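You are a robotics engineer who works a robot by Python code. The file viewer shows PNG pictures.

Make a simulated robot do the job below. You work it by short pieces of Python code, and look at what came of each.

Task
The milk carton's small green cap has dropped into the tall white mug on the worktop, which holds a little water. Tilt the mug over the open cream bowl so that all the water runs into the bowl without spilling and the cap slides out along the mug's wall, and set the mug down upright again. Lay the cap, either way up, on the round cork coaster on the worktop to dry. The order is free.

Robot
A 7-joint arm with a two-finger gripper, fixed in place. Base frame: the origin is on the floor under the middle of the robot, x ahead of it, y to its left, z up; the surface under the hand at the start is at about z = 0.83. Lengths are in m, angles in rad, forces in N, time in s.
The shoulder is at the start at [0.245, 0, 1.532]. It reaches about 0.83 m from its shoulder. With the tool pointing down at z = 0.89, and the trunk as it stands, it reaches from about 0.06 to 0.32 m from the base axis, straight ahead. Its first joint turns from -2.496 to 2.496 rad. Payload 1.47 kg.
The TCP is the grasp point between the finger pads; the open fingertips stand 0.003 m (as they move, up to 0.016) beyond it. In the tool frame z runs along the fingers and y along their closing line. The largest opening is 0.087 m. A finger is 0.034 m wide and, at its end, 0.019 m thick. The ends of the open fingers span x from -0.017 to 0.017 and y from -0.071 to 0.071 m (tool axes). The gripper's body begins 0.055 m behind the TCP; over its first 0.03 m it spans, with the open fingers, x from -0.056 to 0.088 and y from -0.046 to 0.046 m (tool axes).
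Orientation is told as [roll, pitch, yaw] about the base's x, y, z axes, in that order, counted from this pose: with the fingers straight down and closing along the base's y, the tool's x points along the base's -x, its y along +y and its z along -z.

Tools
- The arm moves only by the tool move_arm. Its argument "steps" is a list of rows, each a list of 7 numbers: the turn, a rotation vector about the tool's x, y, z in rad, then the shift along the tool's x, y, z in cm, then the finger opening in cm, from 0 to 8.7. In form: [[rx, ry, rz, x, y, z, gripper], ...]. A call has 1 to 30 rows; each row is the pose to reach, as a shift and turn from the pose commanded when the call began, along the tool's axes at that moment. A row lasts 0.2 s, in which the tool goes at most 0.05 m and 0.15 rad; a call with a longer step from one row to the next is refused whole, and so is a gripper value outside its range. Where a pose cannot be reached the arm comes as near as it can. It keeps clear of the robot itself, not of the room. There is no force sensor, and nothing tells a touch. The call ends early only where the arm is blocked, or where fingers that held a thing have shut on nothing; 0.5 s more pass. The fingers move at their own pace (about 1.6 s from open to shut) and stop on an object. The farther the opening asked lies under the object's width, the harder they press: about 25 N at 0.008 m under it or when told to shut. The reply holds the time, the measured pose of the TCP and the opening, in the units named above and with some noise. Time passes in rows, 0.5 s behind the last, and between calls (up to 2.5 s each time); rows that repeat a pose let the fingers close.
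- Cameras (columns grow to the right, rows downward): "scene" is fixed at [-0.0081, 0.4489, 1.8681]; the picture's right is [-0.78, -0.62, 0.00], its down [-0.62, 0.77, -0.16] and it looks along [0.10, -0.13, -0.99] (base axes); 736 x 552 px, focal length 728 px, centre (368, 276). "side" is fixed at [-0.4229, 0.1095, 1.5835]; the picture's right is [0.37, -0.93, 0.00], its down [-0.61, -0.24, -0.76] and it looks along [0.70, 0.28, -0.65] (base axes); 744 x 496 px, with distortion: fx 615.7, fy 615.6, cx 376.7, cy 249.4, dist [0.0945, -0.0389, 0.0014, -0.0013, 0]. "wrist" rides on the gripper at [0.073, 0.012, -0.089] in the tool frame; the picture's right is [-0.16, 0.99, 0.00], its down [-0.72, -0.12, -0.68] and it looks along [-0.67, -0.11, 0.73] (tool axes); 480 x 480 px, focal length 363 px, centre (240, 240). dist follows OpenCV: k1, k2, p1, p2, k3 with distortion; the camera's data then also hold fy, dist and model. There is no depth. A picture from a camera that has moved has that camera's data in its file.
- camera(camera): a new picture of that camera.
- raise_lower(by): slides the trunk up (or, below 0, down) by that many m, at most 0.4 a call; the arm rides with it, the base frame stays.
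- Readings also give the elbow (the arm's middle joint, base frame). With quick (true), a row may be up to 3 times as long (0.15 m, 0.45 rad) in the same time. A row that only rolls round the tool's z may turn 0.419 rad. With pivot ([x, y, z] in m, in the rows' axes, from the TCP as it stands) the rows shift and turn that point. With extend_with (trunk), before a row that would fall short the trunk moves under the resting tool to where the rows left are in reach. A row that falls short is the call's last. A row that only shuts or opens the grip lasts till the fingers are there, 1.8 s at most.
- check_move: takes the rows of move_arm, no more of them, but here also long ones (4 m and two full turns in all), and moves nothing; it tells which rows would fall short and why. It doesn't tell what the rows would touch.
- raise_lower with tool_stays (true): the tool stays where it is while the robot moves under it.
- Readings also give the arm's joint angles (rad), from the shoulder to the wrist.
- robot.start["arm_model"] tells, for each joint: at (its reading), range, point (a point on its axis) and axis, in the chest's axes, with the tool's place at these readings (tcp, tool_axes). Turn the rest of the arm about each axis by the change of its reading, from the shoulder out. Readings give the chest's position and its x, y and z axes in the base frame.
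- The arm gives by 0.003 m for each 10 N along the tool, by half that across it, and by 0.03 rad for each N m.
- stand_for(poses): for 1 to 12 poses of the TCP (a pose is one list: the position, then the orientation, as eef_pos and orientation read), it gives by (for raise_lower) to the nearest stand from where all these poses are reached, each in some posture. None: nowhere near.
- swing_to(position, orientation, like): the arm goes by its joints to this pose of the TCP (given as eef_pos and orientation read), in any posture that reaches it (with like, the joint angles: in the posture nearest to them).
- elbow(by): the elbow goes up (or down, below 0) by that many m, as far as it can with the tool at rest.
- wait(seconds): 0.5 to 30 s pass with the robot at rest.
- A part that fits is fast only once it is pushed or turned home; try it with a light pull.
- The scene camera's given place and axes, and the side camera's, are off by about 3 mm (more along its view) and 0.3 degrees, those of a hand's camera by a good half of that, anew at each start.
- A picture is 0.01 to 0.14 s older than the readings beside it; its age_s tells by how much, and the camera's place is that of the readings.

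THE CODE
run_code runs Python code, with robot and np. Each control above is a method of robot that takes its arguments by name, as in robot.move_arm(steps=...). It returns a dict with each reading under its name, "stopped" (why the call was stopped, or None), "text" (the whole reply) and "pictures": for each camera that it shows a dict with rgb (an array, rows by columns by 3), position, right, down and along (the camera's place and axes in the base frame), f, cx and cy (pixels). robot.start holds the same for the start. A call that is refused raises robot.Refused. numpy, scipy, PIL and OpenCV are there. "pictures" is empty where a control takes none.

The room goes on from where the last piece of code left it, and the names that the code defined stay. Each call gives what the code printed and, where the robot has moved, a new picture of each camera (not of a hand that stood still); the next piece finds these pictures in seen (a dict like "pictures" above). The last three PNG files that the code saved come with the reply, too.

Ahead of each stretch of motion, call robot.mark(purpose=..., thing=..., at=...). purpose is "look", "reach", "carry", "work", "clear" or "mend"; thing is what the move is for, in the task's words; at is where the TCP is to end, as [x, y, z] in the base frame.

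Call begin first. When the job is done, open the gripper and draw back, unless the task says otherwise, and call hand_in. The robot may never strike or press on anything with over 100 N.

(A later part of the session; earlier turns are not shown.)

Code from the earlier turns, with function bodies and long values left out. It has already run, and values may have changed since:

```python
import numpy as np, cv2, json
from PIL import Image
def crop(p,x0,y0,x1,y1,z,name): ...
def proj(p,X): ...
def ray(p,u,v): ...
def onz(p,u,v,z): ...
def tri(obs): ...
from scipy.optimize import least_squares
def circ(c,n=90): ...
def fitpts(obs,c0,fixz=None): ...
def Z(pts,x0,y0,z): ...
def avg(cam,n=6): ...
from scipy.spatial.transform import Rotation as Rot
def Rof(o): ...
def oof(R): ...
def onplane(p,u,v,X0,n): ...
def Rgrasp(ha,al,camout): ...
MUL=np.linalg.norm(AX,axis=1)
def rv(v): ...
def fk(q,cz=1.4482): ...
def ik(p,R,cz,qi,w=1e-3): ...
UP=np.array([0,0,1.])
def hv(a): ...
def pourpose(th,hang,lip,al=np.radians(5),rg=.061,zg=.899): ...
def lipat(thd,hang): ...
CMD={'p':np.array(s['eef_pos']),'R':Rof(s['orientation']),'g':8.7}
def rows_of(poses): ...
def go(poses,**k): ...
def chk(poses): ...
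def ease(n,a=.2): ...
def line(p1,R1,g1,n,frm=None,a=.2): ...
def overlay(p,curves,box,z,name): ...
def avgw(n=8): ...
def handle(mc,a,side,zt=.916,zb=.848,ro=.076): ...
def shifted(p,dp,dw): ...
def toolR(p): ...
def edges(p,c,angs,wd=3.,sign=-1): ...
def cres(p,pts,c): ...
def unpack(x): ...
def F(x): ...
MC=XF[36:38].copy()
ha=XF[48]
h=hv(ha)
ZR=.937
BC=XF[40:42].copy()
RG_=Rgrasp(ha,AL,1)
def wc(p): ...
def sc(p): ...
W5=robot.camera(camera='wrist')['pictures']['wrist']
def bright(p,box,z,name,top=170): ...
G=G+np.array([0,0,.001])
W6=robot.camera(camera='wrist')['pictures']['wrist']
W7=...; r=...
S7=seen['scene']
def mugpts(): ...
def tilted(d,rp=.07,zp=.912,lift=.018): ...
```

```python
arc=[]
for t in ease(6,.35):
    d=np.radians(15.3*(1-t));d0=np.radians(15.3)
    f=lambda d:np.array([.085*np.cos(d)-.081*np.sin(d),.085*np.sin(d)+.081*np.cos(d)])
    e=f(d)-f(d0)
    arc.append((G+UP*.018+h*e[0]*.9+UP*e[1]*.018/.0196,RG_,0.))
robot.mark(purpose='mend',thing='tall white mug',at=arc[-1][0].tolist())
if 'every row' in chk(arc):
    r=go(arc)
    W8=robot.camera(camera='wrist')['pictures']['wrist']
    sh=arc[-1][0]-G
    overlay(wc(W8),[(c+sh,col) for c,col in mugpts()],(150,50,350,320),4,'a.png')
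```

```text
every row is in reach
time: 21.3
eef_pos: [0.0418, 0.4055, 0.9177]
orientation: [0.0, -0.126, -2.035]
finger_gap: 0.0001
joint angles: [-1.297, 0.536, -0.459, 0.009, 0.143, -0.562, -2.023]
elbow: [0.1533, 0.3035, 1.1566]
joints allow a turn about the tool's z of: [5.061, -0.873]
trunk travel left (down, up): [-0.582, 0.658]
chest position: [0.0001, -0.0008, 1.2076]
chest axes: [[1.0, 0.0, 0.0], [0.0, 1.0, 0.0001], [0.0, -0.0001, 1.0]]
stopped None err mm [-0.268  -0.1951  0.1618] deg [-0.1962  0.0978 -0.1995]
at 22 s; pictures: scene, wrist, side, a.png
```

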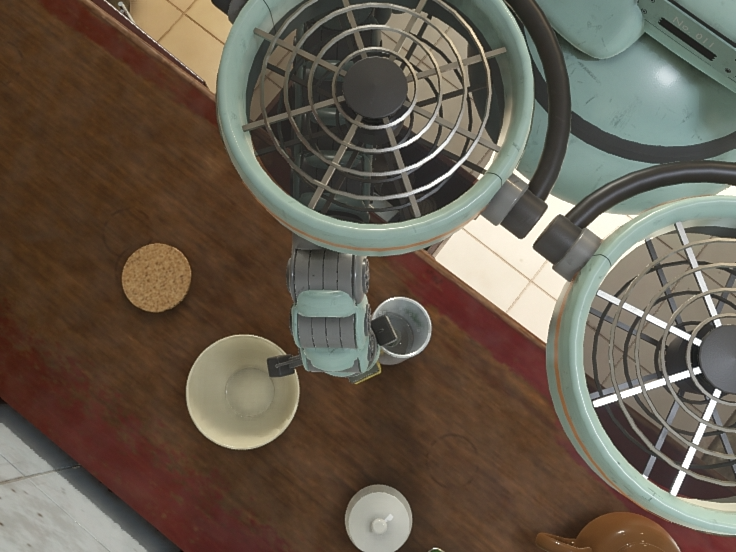

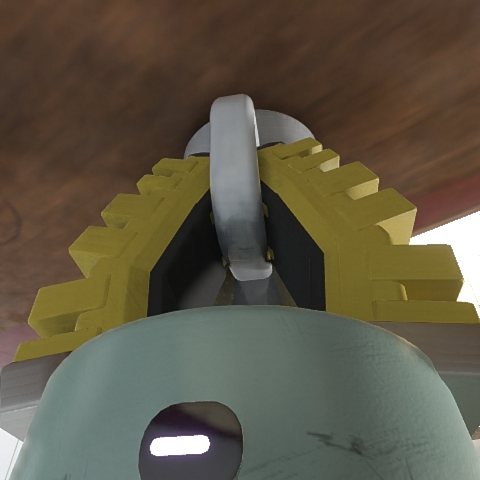

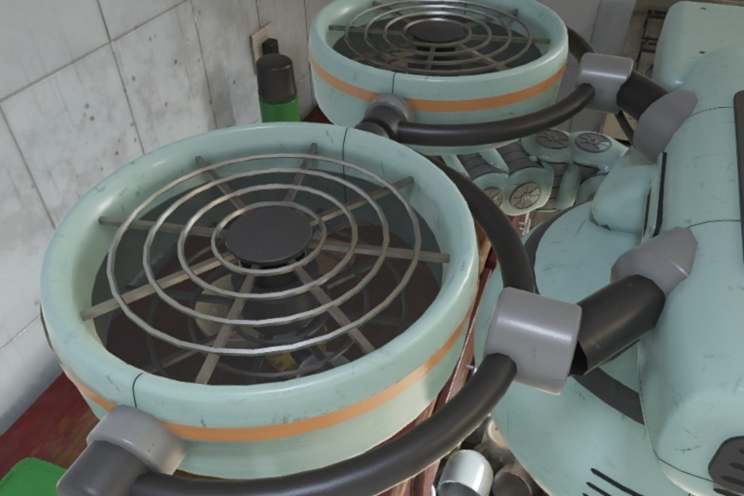

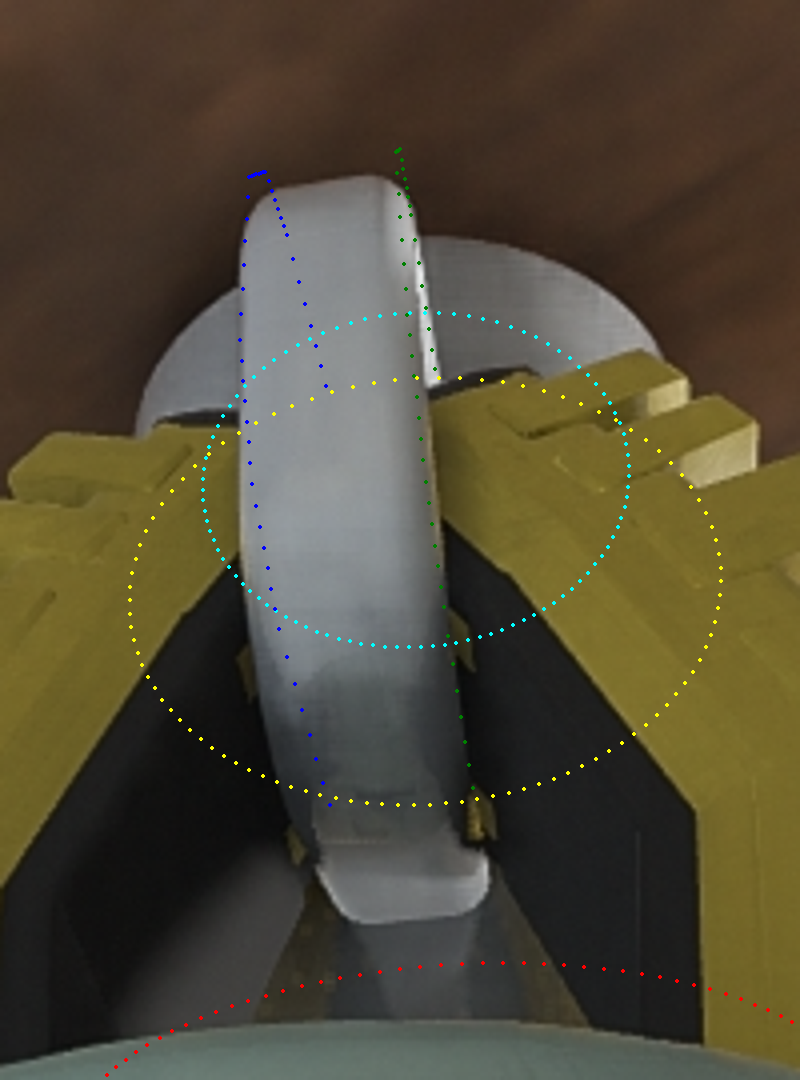

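```python
S8=avg('scene',4)
def posed(d,dr,dz,dn=0):
    pv=np.r_[MC,.912]+h*.055;Q=rv(np.cross(h,UP)*np.radians(d))
    return [((c-pv)@Q.T+pv+UP*dz+h*dr+hv(ha+np.pi/2)*dn,col) for c,col in mugpts()]
def feats(p,c):
    return np.array([(proj(p,c[3][0][0])[0,1]+proj(p,c[4][0][0])[0,1])/2,proj(p,c[4][0])[:,1].min(),proj(p,c[2][0])[:,1].min()])
b6=50+np.array([806,157,305])/4-feats(wc(W6),mugpts())
for W,ob in [(W7,[787,83,135]),(W8,[920,176,235])]:
    o=least_squares(lambda x:np.r_[feats(wc(W),posed(x[0],x[1]/1000,x[2]/1000))+b6-(50+np.array(ob)/4),(x[1]-(0 if W is W7 else 22))/2],[10,20,10]);print(o.x,o.fun)
    c=posed(o.x[0],o.x[1]/1000,o.x[2]/1000);print('lowest',c[2][0][:,2].min())
overlay(wc(W8),c,(150,50,350,320),4,'a.png');overlay(sc(S8),c,(345,275,455,385),8,'b.png')
```

```text
[15.6104  0.0004 17.1551] [-0.      0.0001 -0.      0.0002]
lowest 0.8289656597249919
[11.7142 21.8614 13.5797] [ 0.0109 -0.023   0.0079 -0.0693]
lowest 0.829786612795969
at 26 s; pictures: a.png, b.png
```

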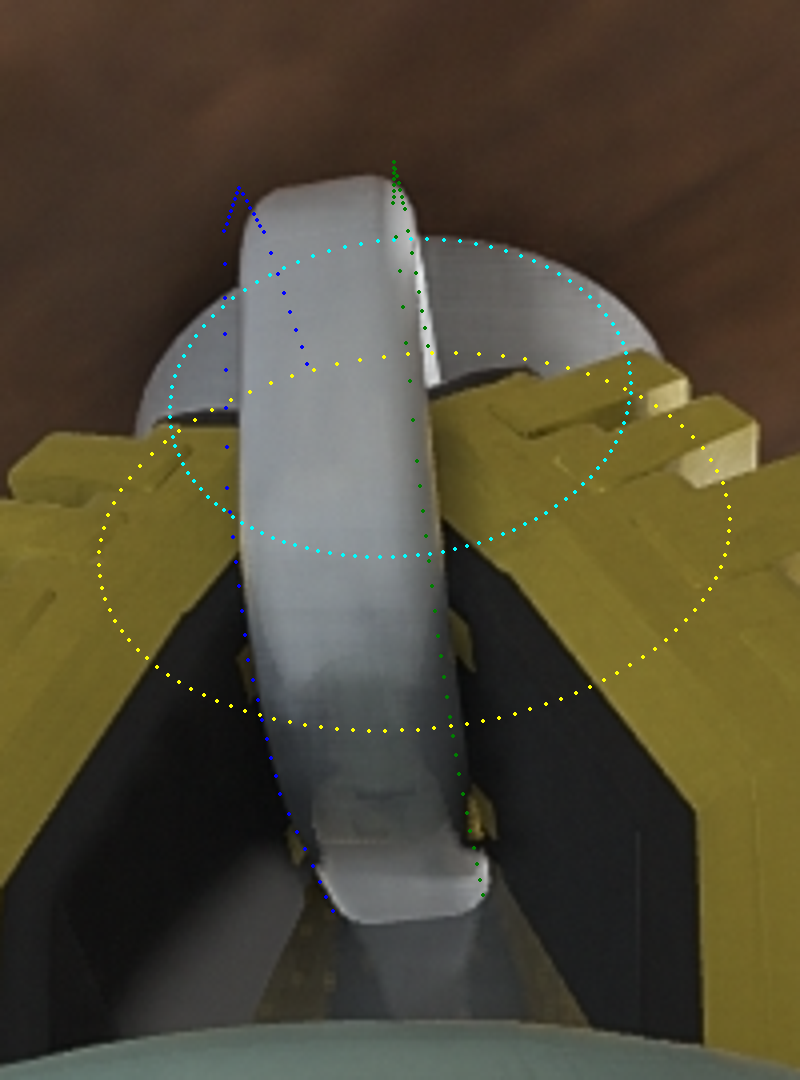

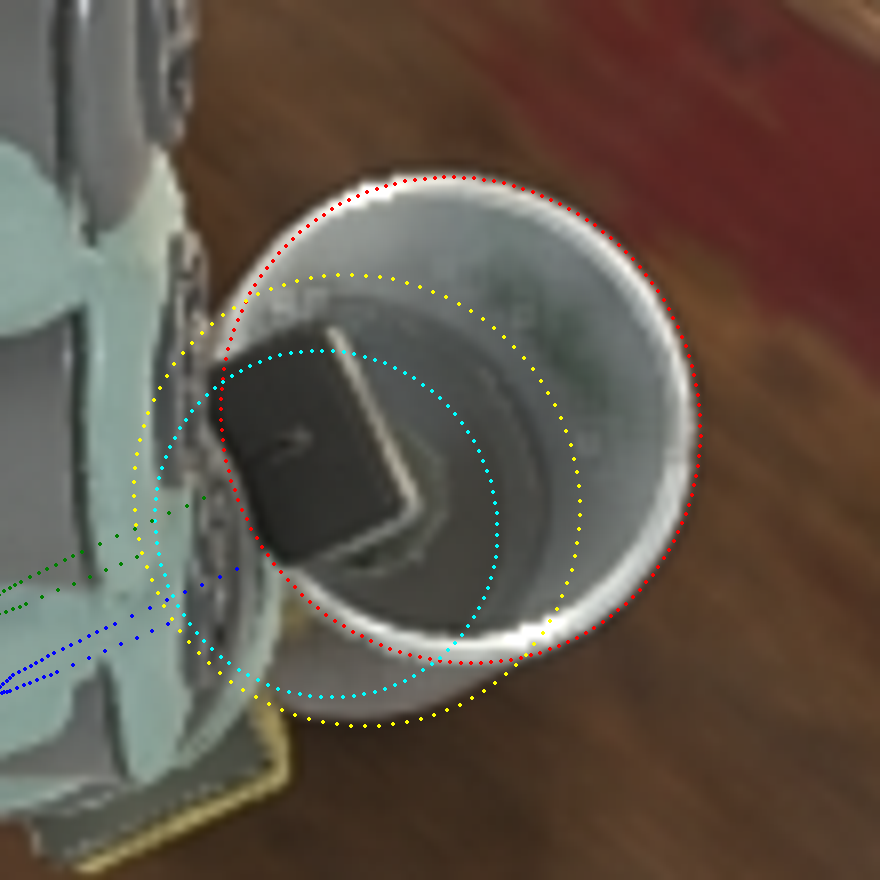

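```python
arc=[];pc=CMD['p'].copy()
for t in ease(6,.35):
    e=f(np.radians(11.5*(1-t)))-f(np.radians(11.5))
    arc.append((pc+h*e[0]*.92+UP*e[1]*.97,RG_,0.))
arc+= [(arc[-1][0],RG_,0.),(arc[-1][0],RG_,3.)]
robot.mark(purpose='mend',thing='tall white mug',at=arc[-1][0].tolist())
if 'every row' in chk(arc):
    r=go(arc)
    W9=robot.camera(camera='wrist')['pictures']['wrist']
    overlay(wc(W9),posed(0,.039,0),(150,50,350,320),4,'a.png')
    S9=avg('scene',2);overlay(sc(S9),posed(0,.039,0),(335,280,445,390),8,'b.png')
```

```text
every row is in reach
time: 28.7
eef_pos: [0.0496, 0.4205, 0.9022]
orientation: [0.0, -0.128, -2.037]
finger_gap: 0.032
joint angles: [-1.398, 0.525, -0.375, 0.003, 0.113, -0.55, -2.094]
elbow: [0.1528, 0.3131, 1.1477]
joints allow a turn about the tool's z of: [4.189, -0.873]
trunk travel left (down, up): [-0.582, 0.658]
chest position: [0.0001, -0.0009, 1.2076]
chest axes: [[1.0, 0.0, 0.0], [0.0, 1.0, 0.0], [0.0, 0.0, 1.0]]
stopped None err mm [ 0.2288  0.0909 -0.4777] deg [-0.2986  0.1493 -0.3141]
at 29 s; pictures: scene, wrist, side, a.png, b.png
```

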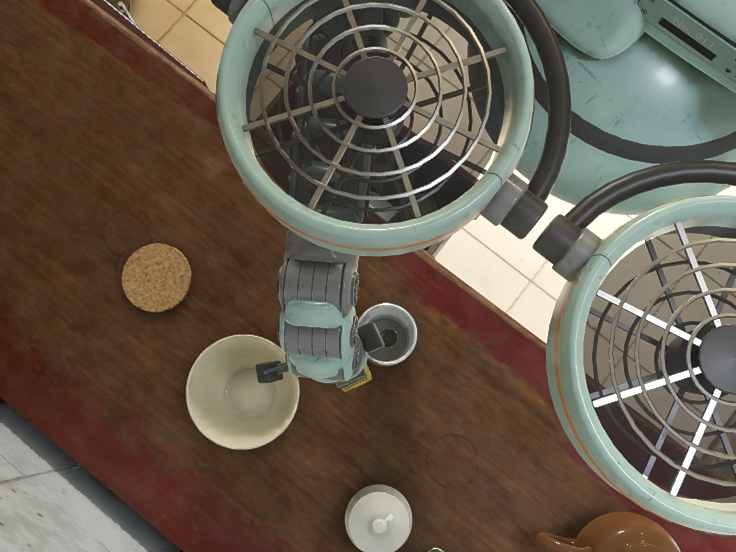

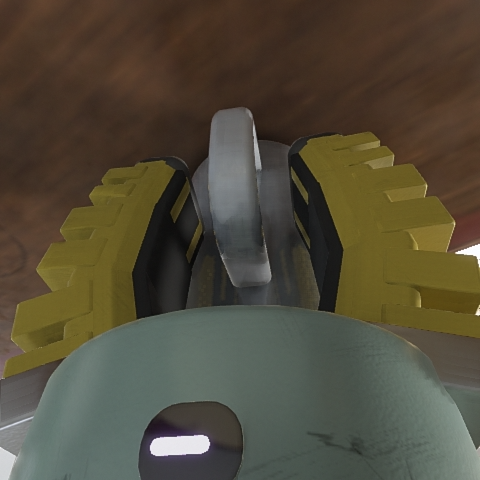

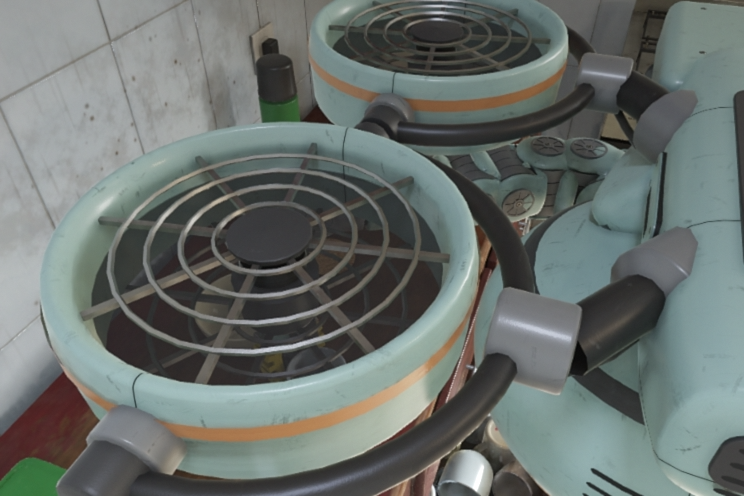

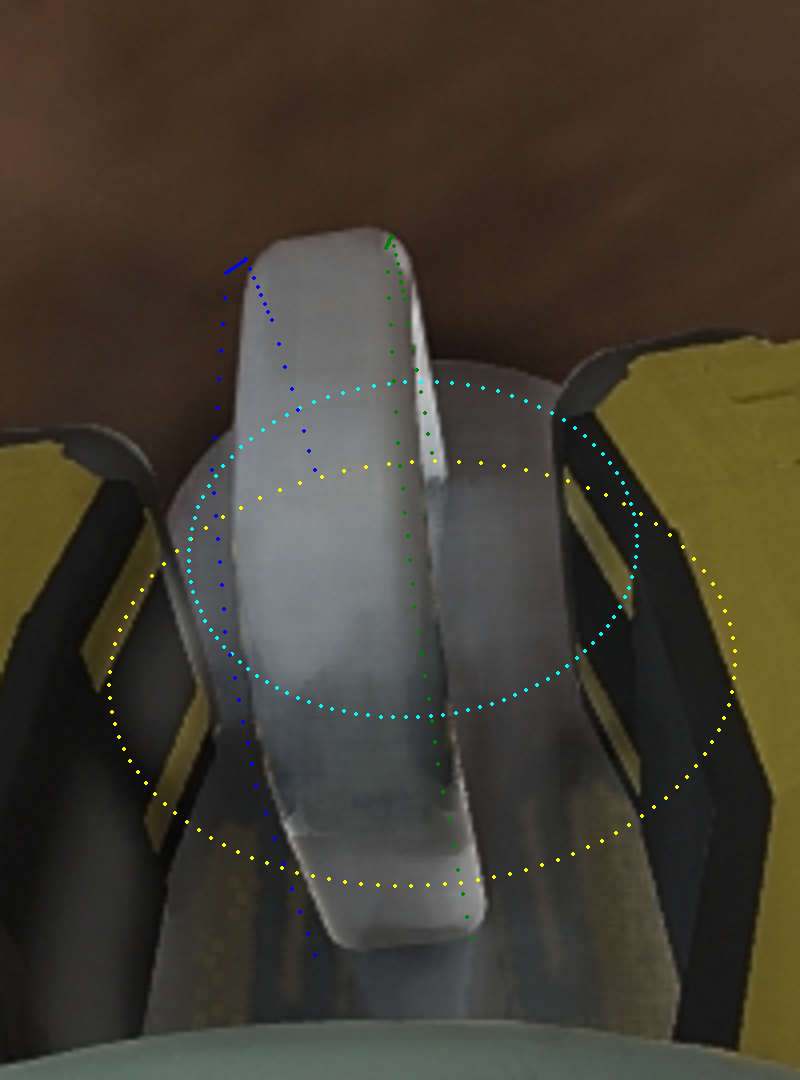

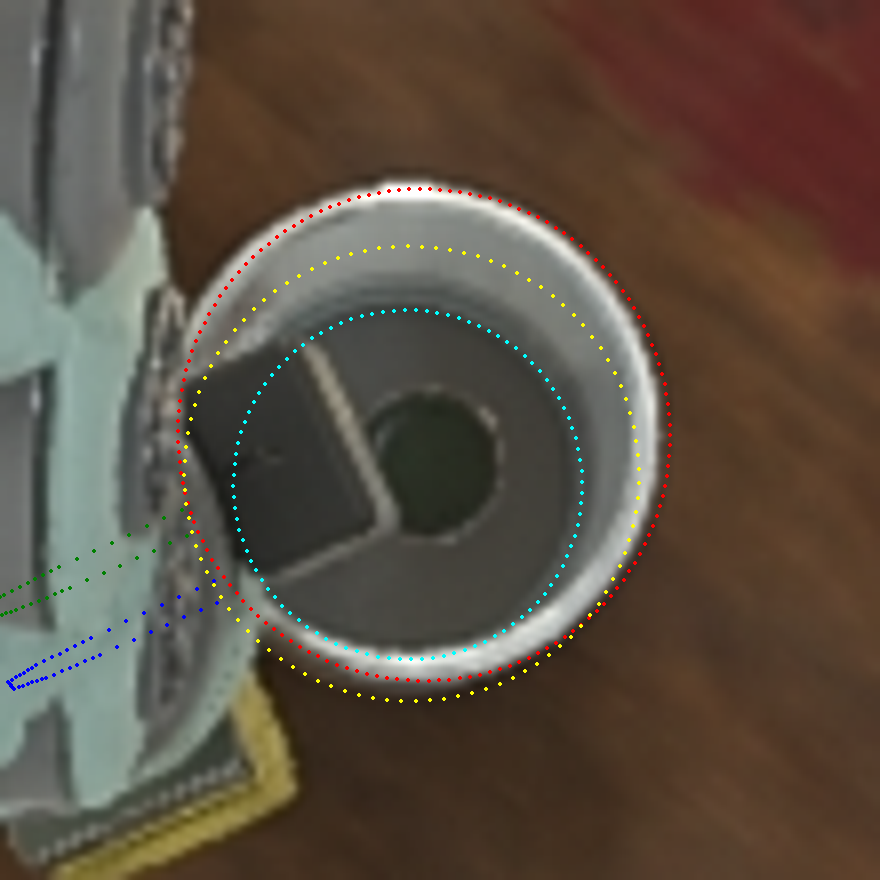

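```python
MC0=MC.copy()
c0=[*(MC+h[:2]*.0405),ZR,.0394]
m9=fitpts([(sc(S9),edges(sc(S9),c0,np.arange(-170,0,10)))],c0,fixz=ZR);print(m9)
M1=m9[0][:2]
def Rside(hang): return Rof([0,0,hang+np.pi/2])
def path(keys,n,a=.2):
    # smooth path through (t,p,R,g) keys
    from scipy.interpolate import PchipInterpolator as PI
    keys=[(0,CMD['p'],CMD['R'],CMD['g'])]+keys
    Y=[np.r_[k[1],Rot.from_matrix(k[2]@CMD['R'].T).as_rotvec(),k[3]] for k in keys]
    fI=PI([k[0] for k in keys],Y)
    return [(y[:3],rv(y[3:6])@CMD['R'],float(np.clip(y[6],0,8.7))) for y in fI(ease(n,a)*keys[-1][0])]
G2=np.r_[M1,.904]+h*.055;R2=Rside(ha)
L=path([(3,np.r_[CMD['p'][:2],.945]+h*.004,Rgrasp(ha,np.radians(3),1),3.),(5,np.r_[CMD['p'][:2],.963]+h*.004,Rgrasp(ha-.1,np.radians(1),1),3.4),(17,np.r_[G2[:2],.963],R2,6.)],20,a=.15)
if 'every row' in chk(L):
    robot.mark(purpose='mend',thing='tall white mug',at=G2.tolist())
    r=go(L)
    W10=robot.camera(camera='wrist')['pictures']['wrist']
    sh=np.r_[M1-MC,0]
    overlay(wc(W10),[(c+sh,col) for c,col in mugpts()],(130,0,480,300),3,'a.png')
```

```text
(array([0.0247, 0.3696, 0.937 , 0.0395]), array([ 0. , -0.1,  0.1, -0.2,  0.2, -0.1, -0. , -0.1, -0. ,  0.1,  0. , -0.2,  0.3, -0.2, -0. , -0.1,  0. ]))
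every row is in reach
time: 33.0
eef_pos: [0.0489, 0.4195, 0.9633]
orientation: [-0.001, 0.004, 2.677]
finger_gap: 0.0584
joint angles: [-1.225, 0.586, -0.52, 0.017, 0.166, -0.579, -0.393]
elbow: [0.1529, 0.2977, 1.1889]
joints allow a turn about the tool's z of: [3.316, -2.618]
trunk travel left (down, up): [-0.582, 0.658]
chest position: [0.001, 0.0001, 1.2052]
chest axes: [[1.0, 0.0, 0.0001], [0.0, 1.0, -0.0001], [-0.0001, 0.0001, 1.0]]
stopped None err mm [-0.2527  0.6348  0.3   ] deg [-0.051  -0.2307 -0.2216]
at 33 s; pictures: scene, wrist, side, a.png
```

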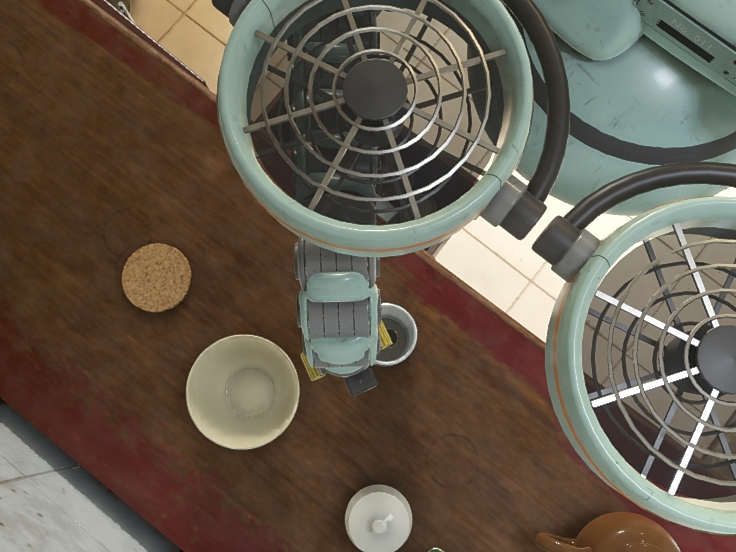

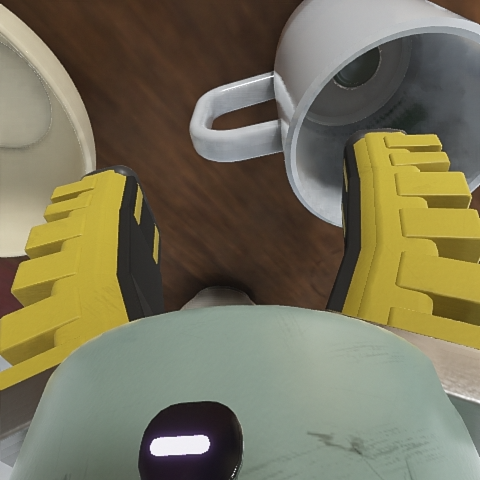

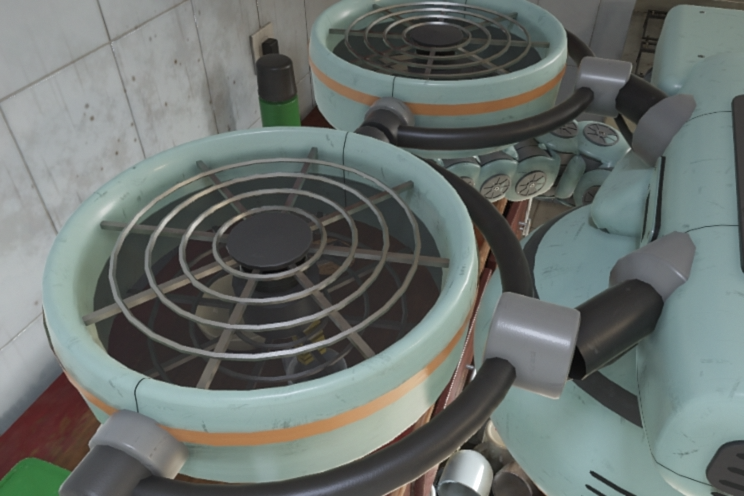

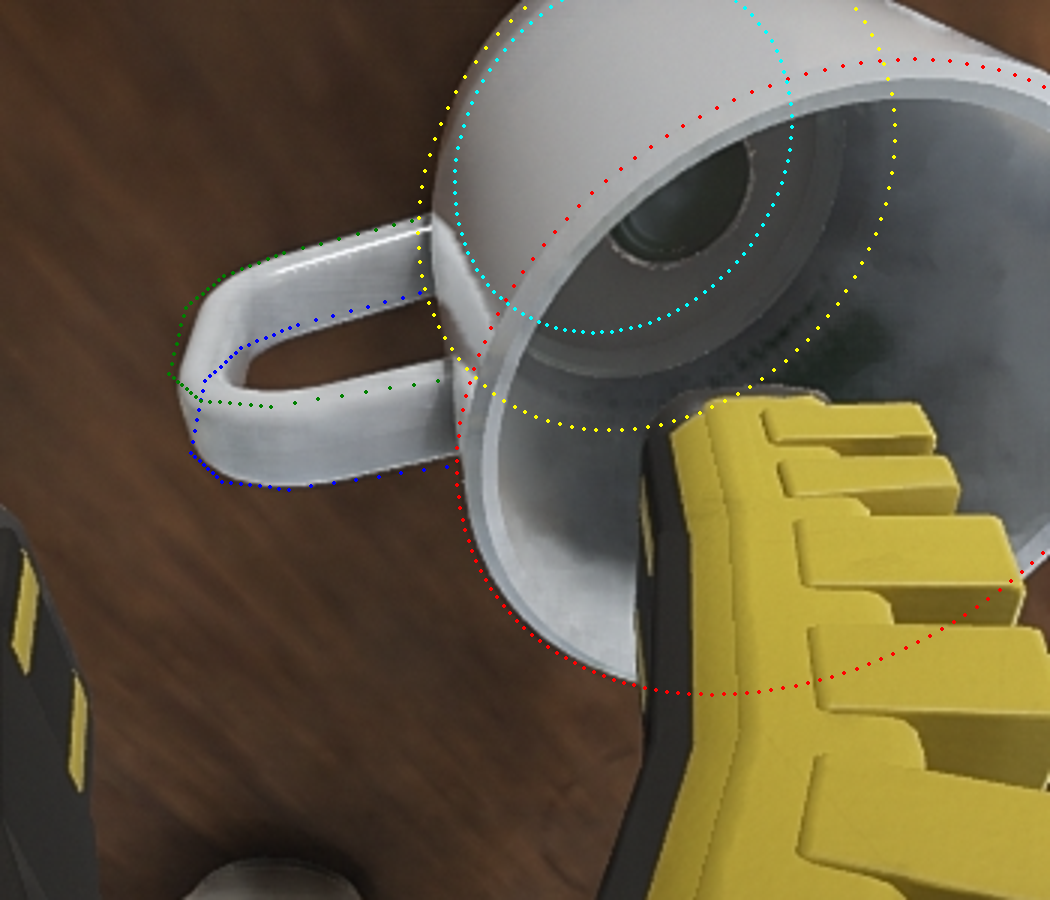

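```python
G2=G2-h*.001
robot.mark(purpose='reach',thing='tall white mug',at=G2.tolist())
L=line(G2,R2,6.,6,a=.35)+[(G2,R2,6.),(G2,R2,2.5),(G2,R2,2.5),(G2,R2,2.5)]
r=go(L);rG=r
W11=robot.camera(camera='wrist')['pictures']['wrist']
MW=[(c+sh,col) for c,col in mugpts()]
overlay(wc(W11),MW,(60,0,480,330),3,'a.png')
```

```text
time: 35.9
eef_pos: [0.0485, 0.4186, 0.9044]
orientation: [-0.001, 0.004, 2.679]
finger_gap: 0.0407
joint angles: [-1.267, 0.565, -0.504, -0.033, 0.105, -0.503, -0.415]
elbow: [0.1477, 0.2987, 1.1604]
joints allow a turn about the tool's z of: [3.491, -2.443]
trunk travel left (down, up): [-0.582, 0.658]
chest position: [0.001, 0.0004, 1.2052]
chest axes: [[1.0, 0.0, 0.0], [0.0, 1.0, 0.0002], [0.0, -0.0002, 1.0]]
stopped None err mm [-0.2081  0.6305  0.4   ] deg [-0.0508 -0.2307 -0.107 ]
at 36 s; pictures: scene, wrist, side, a.png
```

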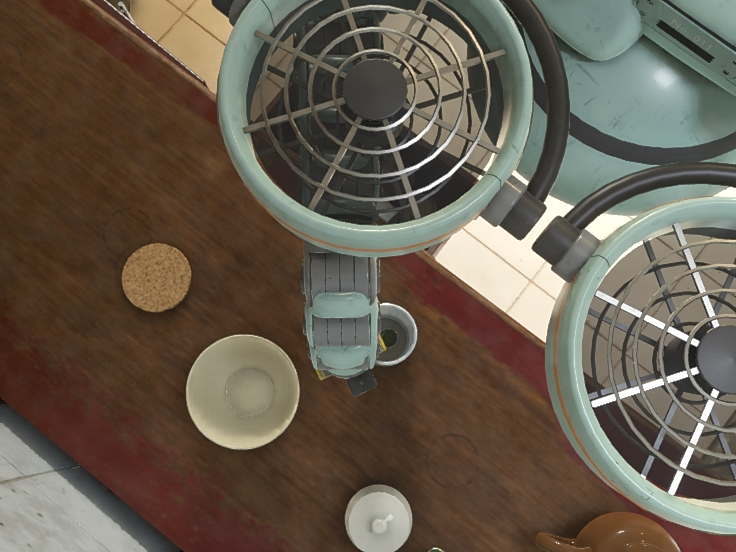

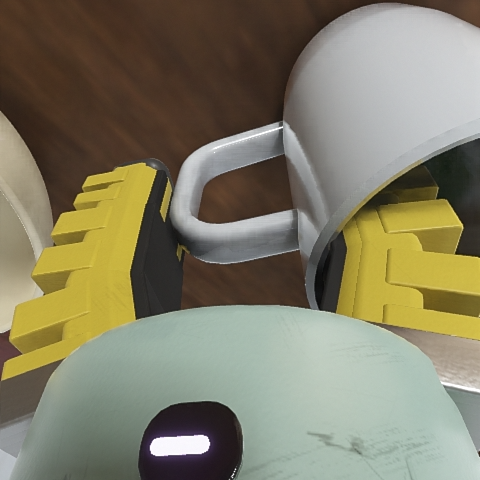

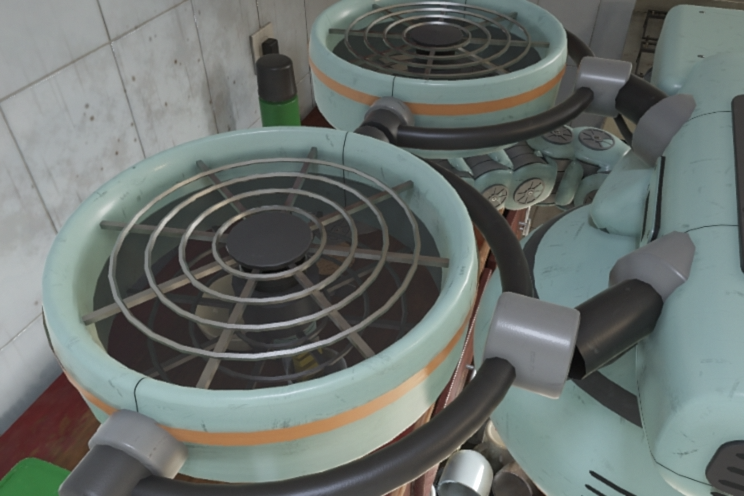

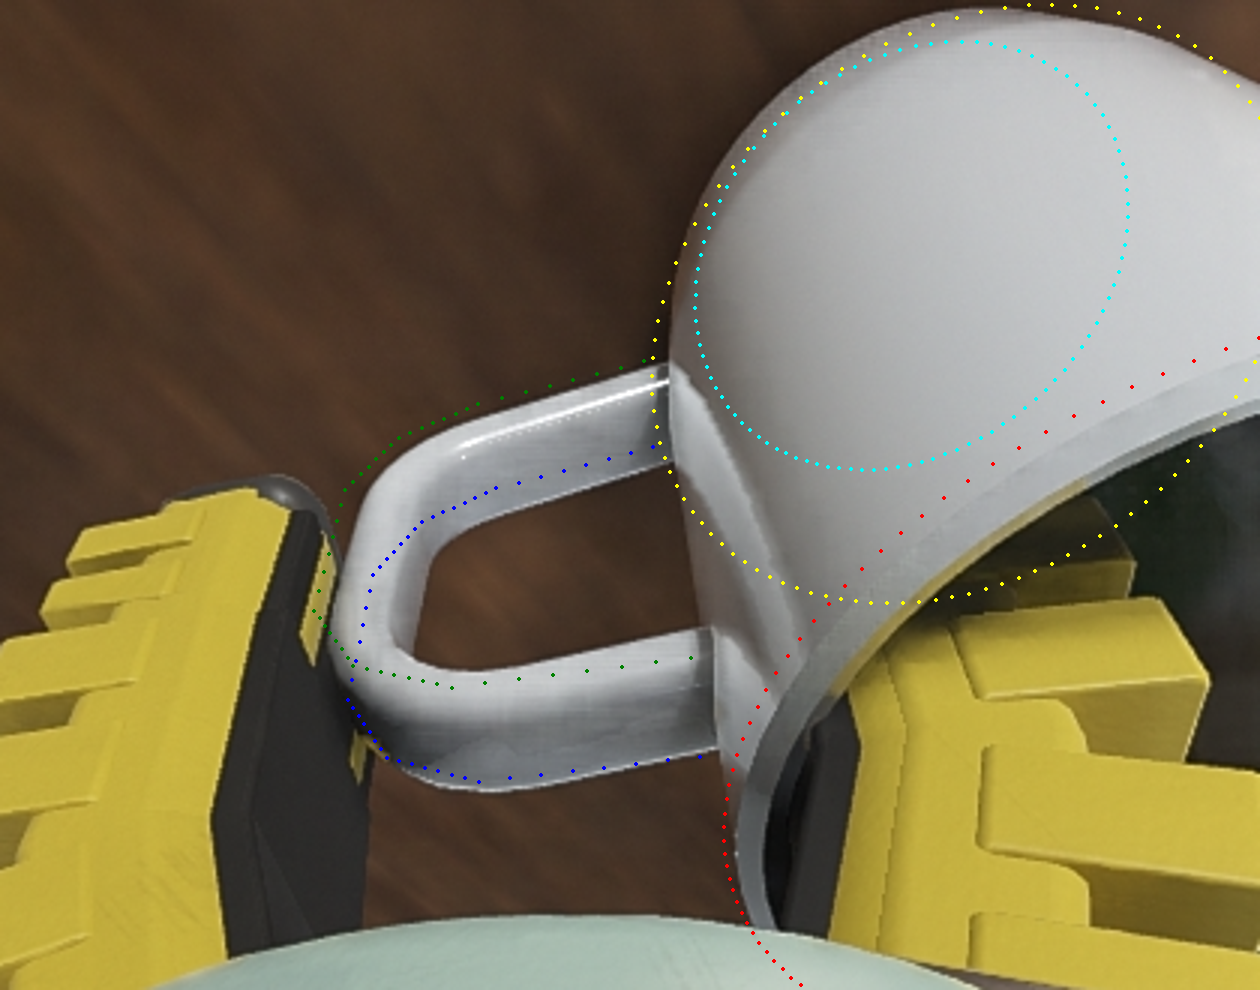

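```python
robot.mark(purpose='carry',thing='tall white mug',at=(G2+UP*.022).tolist())
r=go(line(G2+UP*.022,R2,2.5,4,a=.4))
W12=robot.camera(camera='wrist')['pictures']['wrist']
Image.fromarray(np.hstack([W11['rgb'],W12['rgb']])).resize((1440,720),Image.BICUBIC).save('a.png')
```

```text
time: 37.4
eef_pos: [0.048, 0.4195, 0.9255]
orientation: [-0.002, -0.002, 2.679]
finger_gap: 0.0407
joint angles: [-1.234, 0.572, -0.522, -0.014, 0.126, -0.529, -0.403]
elbow: [0.1526, 0.2957, 1.1705]
joints allow a turn about the tool's z of: [3.491, -2.443]
trunk travel left (down, up): [-0.582, 0.658]
chest position: [0.0009, -0.0, 1.2052]
chest axes: [[1.0, 0.0, -0.0001], [0.0, 1.0, -0.0003], [0.0001, 0.0003, 1.0]]
stopped None err mm [-0.7081  1.5305 -0.5   ] deg [ 0.1536  0.0516 -0.1073]
at 37 s; pictures: scene, wrist, side, a.png
```

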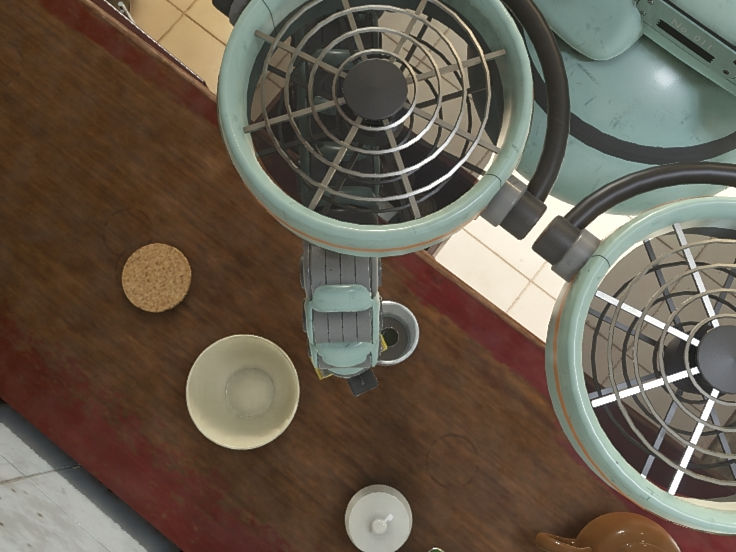

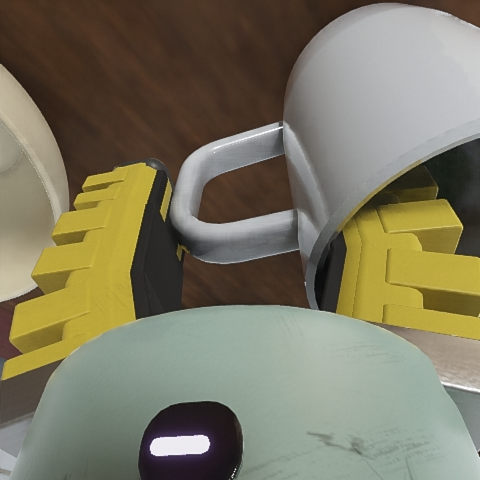

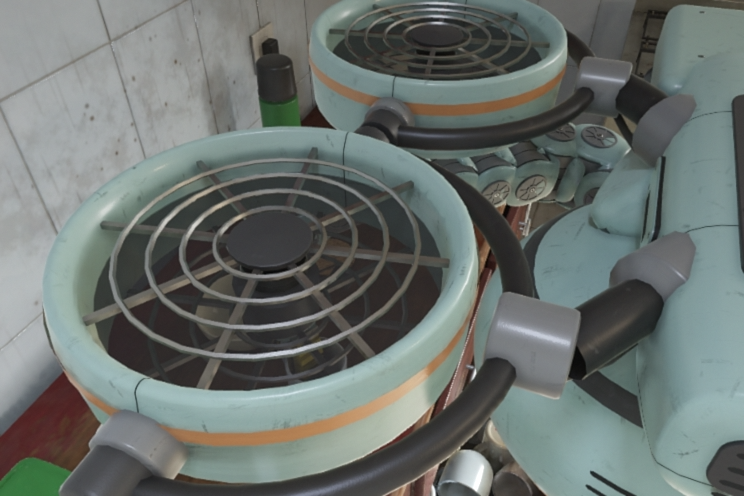

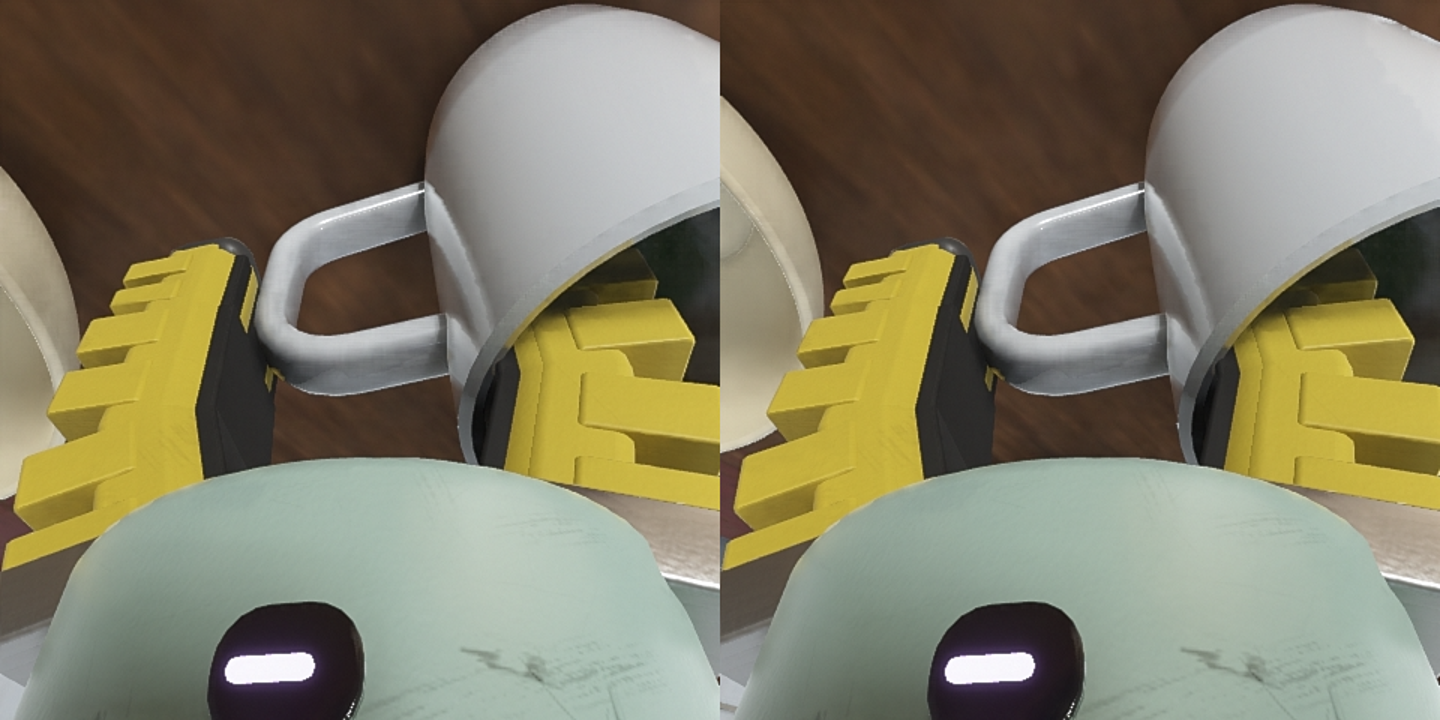

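```python
from scipy.interpolate import PchipInterpolator as PI
LIP=np.array([0,.0935,-.032])
def cyl(cx,cy,rad,z0,z1,n=8):
    return np.vstack([circ([cx,cy,z,rad],36) for z in np.linspace(z0,z1,n)])
def box(a,b,n=5): return np.array(np.meshgrid(*[np.linspace(a[i],b[i],n) for i in range(3)])).reshape(3,-1).T
MUGT=cyl(0,.0555,.04,-.033,.074,20)
HAND=np.vstack([cyl(0,0,.04,-.055,-.14,12),cyl(0,0,.052,-.14,-.235,10),box([-.057,-.016,-.125],[-.03,.016,-.075]),box([.05,-.01,-.12],[.105,.035,-.07]),box([-.017,-.05,-.07],[.017,.05,-.04])])
def bowlclear(X):
    rr=np.hypot(X[:,0]-BC[0],X[:,1]-BC[1])
    return min(np.hypot(np.maximum(rr-.076,0),np.maximum(X[:,2]-.899,0)).min(),9)
KT=[0,3,10,25,40,55,65,75,85,95,105,120,135]
def pour(thd,HD=np.radians(76),g=2.5):
    hang=ha+(HD-ha)*float(PI([0,10,55,135],[0,.1,1,1])(thd))
    lip0=G2+UP*.022+R2@LIP
    d0=lip0[:2]-BC;o0=d0@h[:2];n0=d0@hv(ha+np.pi/2)[:2]
    off=PI(KT,[o0,o0+.003,-.205,-.145,-.085,-.035,-.008,.008,.017,.023,.028,.030,.028])(thd)
    z=PI(KT,[lip0[2],.99,1.015,1.018,1.0,.974,.954,.935,.921,.916,.917,.922,.94])(thd)
    lip=np.r_[BC,z]+hv(hang)*off+hv(hang+np.pi/2)*n0*max(0,1-thd/40)
    R=rv(np.cross(hv(hang),UP)*np.radians(thd))@Rside(hang)
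    return lip-R@LIP,R,g
q=np.array(r['joint angles']);cz=r['chest position'][2]
for thd in [0,3,6,10,15,20,25,32,40,48,55,60,65,70,75,80,85,90,95,100,105,110,115,120,125,130,135]:
    p,R,_=pour(thd);q,e=ik(p,R,cz,q);pts=fk(q,cz)[2]
    print(thd,'tcp',p.round(3),'mug',round(bowlclear(MUGT@R.T+p),3),'hand',round(bowlclear(HAND@R.T+p),3),'minz',round((HAND@R.T+p)[:,2].min(),3),round(e,4),np.degrees(q*MUL).round(),'elb',pts[3].round(3))
t=chk([pour(a) for a in [1,3,6,10,15,20,25,32,40,48,55,60,65,70,75,80,85,90,95,100,105,110,115,120,125,130,135]])
```

```text
0 tcp [0.049 0.418 0.926] mug 0.087 hand 0.07 minz 0.966 0.0 [-81.  89. -46.   6.  -1. -95. -27.] elb [0.136 0.3   1.172]
3 tcp [0.052 0.421 0.963] mug 0.078 hand 0.108 minz 1.0 0.0 [-79.  97. -49.   4.   2. -97. -26.] elb [0.139 0.292 1.199]
6 tcp [0.059 0.431 0.983] mug 0.063 hand 0.129 minz 1.018 0.0 [-78. 100. -49.   5.   2. -99. -27.] elb [0.14  0.29  1.211]
10 tcp [0.071 0.451 1.   ] mug 0.042 hand 0.145 minz 1.03 0.0 [ -79.  101.  -46.    7.   -0. -100.  -30.] elb [0.142 0.291 1.216]
15 tcp [0.083 0.469 1.01 ] mug 0.036 hand 0.15 minz 1.036 0.0 [-79. 102. -46.   8.  -4. -98. -32.] elb [0.144 0.291 1.219]
20 tcp [0.094 0.485 1.02 ] mug 0.038 hand 0.15 minz 1.04 0.0 [-78. 103. -47.   8.  -8. -96. -33.] elb [0.146 0.29  1.221]
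25 tcp [0.104 0.502 1.029] mug 0.033 hand 0.148 minz 1.044 0.0 [-77. 103. -48.   8. -11. -93. -35.] elb [0.148 0.29  1.221]
32 tcp [0.117 0.525 1.035] mug 0.022 hand 0.143 minz 1.042 0.0 [-75. 102. -50.   8. -17. -87. -37.] elb [0.152 0.291 1.217]
40 tcp [0.128 0.55  1.036] mug 0.019 hand 0.135 minz 1.034 0.0 [-74.  99. -52.   8. -25. -79. -37.] elb [0.155 0.293 1.206]
48 tcp [0.133 0.572 1.035] mug 0.016 hand 0.126 minz 1.025 0.0 [-73.  95. -54.   7. -35. -71. -34.] elb [0.154 0.294 1.191]
55 tcp [0.137 0.587 1.032] mug 0.013 hand 0.115 minz 1.014 0.0 [-73.  89. -56.   7. -47. -65. -29.] elb [0.15  0.294 1.172]
60 tcp [0.139 0.596 1.029] mug 0.01 hand 0.107 minz 1.006 0.0 [-74.  84. -57.   8. -57. -62. -24.] elb [0.147 0.294 1.156]
65 tcp [0.141 0.602 1.025] mug 0.012 hand 0.098 minz 0.997 0.0 [-74.  78. -58.   9. -69. -60. -19.] elb [0.144 0.291 1.135]
70 tcp [0.141 0.605 1.021] mug 0.015 hand 0.089 minz 0.988 0.0 [-73.  70. -60.  12. -82. -58. -15.] elb [0.141 0.286 1.112]
75 tcp [0.141 0.605 1.017] mug 0.015 hand 0.08 minz 0.979 0.0 [-75.  62. -59.  16. -95. -56. -12.] elb [0.135 0.279 1.086]
80 tcp [0.141 0.602 1.013] mug 0.015 hand 0.072 minz 0.971 0.0 [ -78.   55.  -56.   22. -105.  -53.   -9.] elb [0.125 0.271 1.061]
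85 tcp [0.14  0.599 1.011] mug 0.015 hand 0.066 minz 0.965 0.0 [ -82.   51.  -50.   27. -113.  -49.   -3.] elb [0.116 0.264 1.037]
90 tcp [0.139 0.594 1.011] mug 0.017 hand 0.061 minz 0.959 0.0 [ -88.   48.  -42.   30. -120.  -47.    5.] elb [0.109 0.258 1.016]
95 tcp [0.137 0.589 1.012] mug 0.015 hand 0.05 minz 0.94 0.0 [ -93.   46.  -34.   30. -128.  -48.   16.] elb [0.107 0.253 0.998]
100 tcp [0.136 0.583 1.014] mug 0.015 hand 0.041 minz 0.922 0.0 [ -97.   44.  -27.   27. -136.  -51.   28.] elb [0.109 0.25  0.986]
105 tcp [0.134 0.577 1.016] mug 0.016 hand 0.032 minz 0.905 0.0 [ -99.   43.  -22.   23. -143.  -56.   38.] elb [0.114 0.248 0.977]
110 tcp [0.133 0.57  1.017] mug 0.017 hand 0.024 minz 0.888 0.0 [-100.   42.  -19.   19. -148.  -63.   46.] elb [0.118 0.247 0.971]
115 tcp [0.131 0.562 1.018] mug 0.018 hand 0.016 minz 0.872 0.0 [-101.   42.  -16.   13. -153.  -71.   52.] elb [0.121 0.247 0.969]
120 tcp [0.129 0.554 1.019] mug 0.021 hand 0.01 minz 0.856 0.0 [-101.   43.  -15.    6. -156.  -80.   57.] elb [0.124 0.25  0.97 ]
125 tcp [0.127 0.546 1.021] mug 0.025 hand 0.006 minz 0.844 0.0 [-101.   45.  -14.   -3. -158.  -91.   61.] elb [0.126 0.257 0.976]
130 tcp [0.125 0.537 1.024] mug 0.031 hand 0.004 minz 0.834 0.001 [-100.   49.  -14.  -19. -160. -106.   65.] elb [0.128 0.271 0.994]
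135 tcp [0.122 0.528 1.029] mug 0.039 hand 0.002 minz 0.826 0.0047 [-100.   49.  -14.  -19. -162. -110.   65.] elb [0.131 0.27  0.991]
every row is in reach
at 37 s; pictures: scene, wrist, side
```

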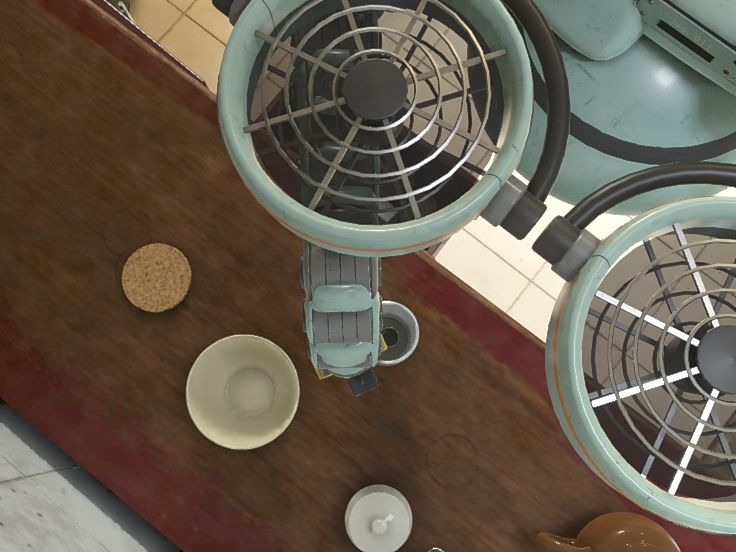

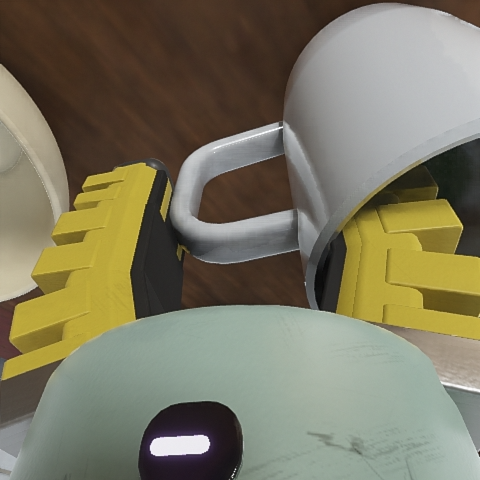

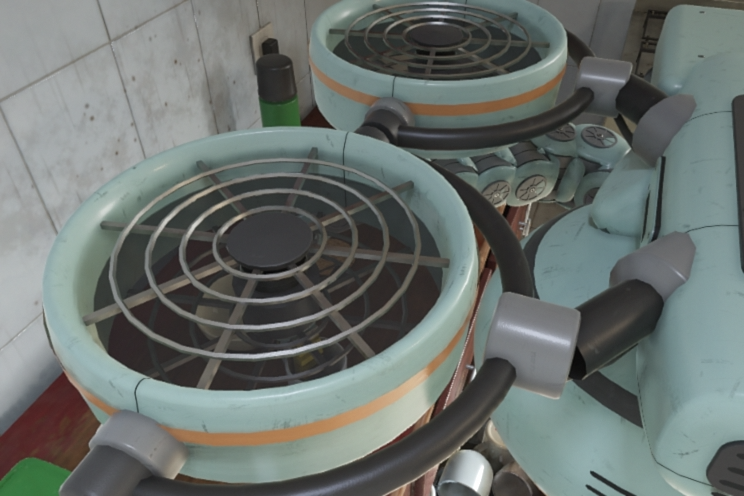

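```python
def pour(thd,HD=np.radians(76),g=2.5):
    hang=ha+(HD-ha)*float(PI([0,10,55,135],[0,.1,1,1])(thd))
    lip0=G2+UP*.022+R2@LIP
    d0=lip0[:2]-BC;o0=d0@h[:2];n0=d0@hv(ha+np.pi/2)[:2]
    off=PI(KT,[o0,o0+.003,-.205,-.145,-.085,-.035,-.008,.008,.017,.023,.027,.027,.022])(thd)
    z=PI(KT,[lip0[2],.99,1.015,1.02,1.008,.984,.961,.938,.923,.917,.919,.937,.975])(thd)
    lip=np.r_[BC,z]+hv(hang)*off+hv(hang+np.pi/2)*n0*max(0,1-thd/40)
    R=rv(np.cross(hv(hang),UP)*np.radians(thd))@Rside(hang)
    return lip-R@LIP,R,g
L=[pour(a) for a in [.4,1.2,2.4,4,6.2,9,12.5,16.5,21,25.5,30,34.5,39,43.5,48,52,56,59.5,62.5,64.7,66]]
if 'every row' in chk(L):
    robot.mark(purpose='carry',thing='tall white mug',at=L[-1][0].tolist())
    r=go(L)
    S=avg('scene',2)
    p,R=np.array(r['eef_pos']),Rof(r['orientation'])
    overlay(sc(S),[(circ([*BC,.8985,.0748]),'red'),(circ([0,.0555,-.032,.0394])@R.T+p,'blue'),(np.r_[(p+R@LIP)[:2],.845][None],'green')],(150,290,350,490),5,'a.png')
```

```text
every row is in reach
time: 42.5
eef_pos: [0.1414, 0.6025, 1.0332]
orientation: [-1.137, 0.004, 2.896]
finger_gap: 0.0401
joint angles: [-0.981, 0.581, -0.639, 0.051, -0.785, -0.389, -0.517]
elbow: [0.1839, 0.2831, 1.0955]
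joints allow a turn about the tool's z of: [4.014, -2.443]
trunk travel left (down, up): [-0.49, 0.75]
chest position: [-0.0009, -0.0003, 1.115]
chest axes: [[1.0, 0.0, -0.0001], [0.0, 1.0, -0.0004], [0.0001, 0.0004, 1.0]]
stopped None err mm [ 0.4858 -0.3162  2.1427] deg [-0.8848 -0.015  -0.0731]
at 43 s; pictures: scene, wrist, side, a.png
```

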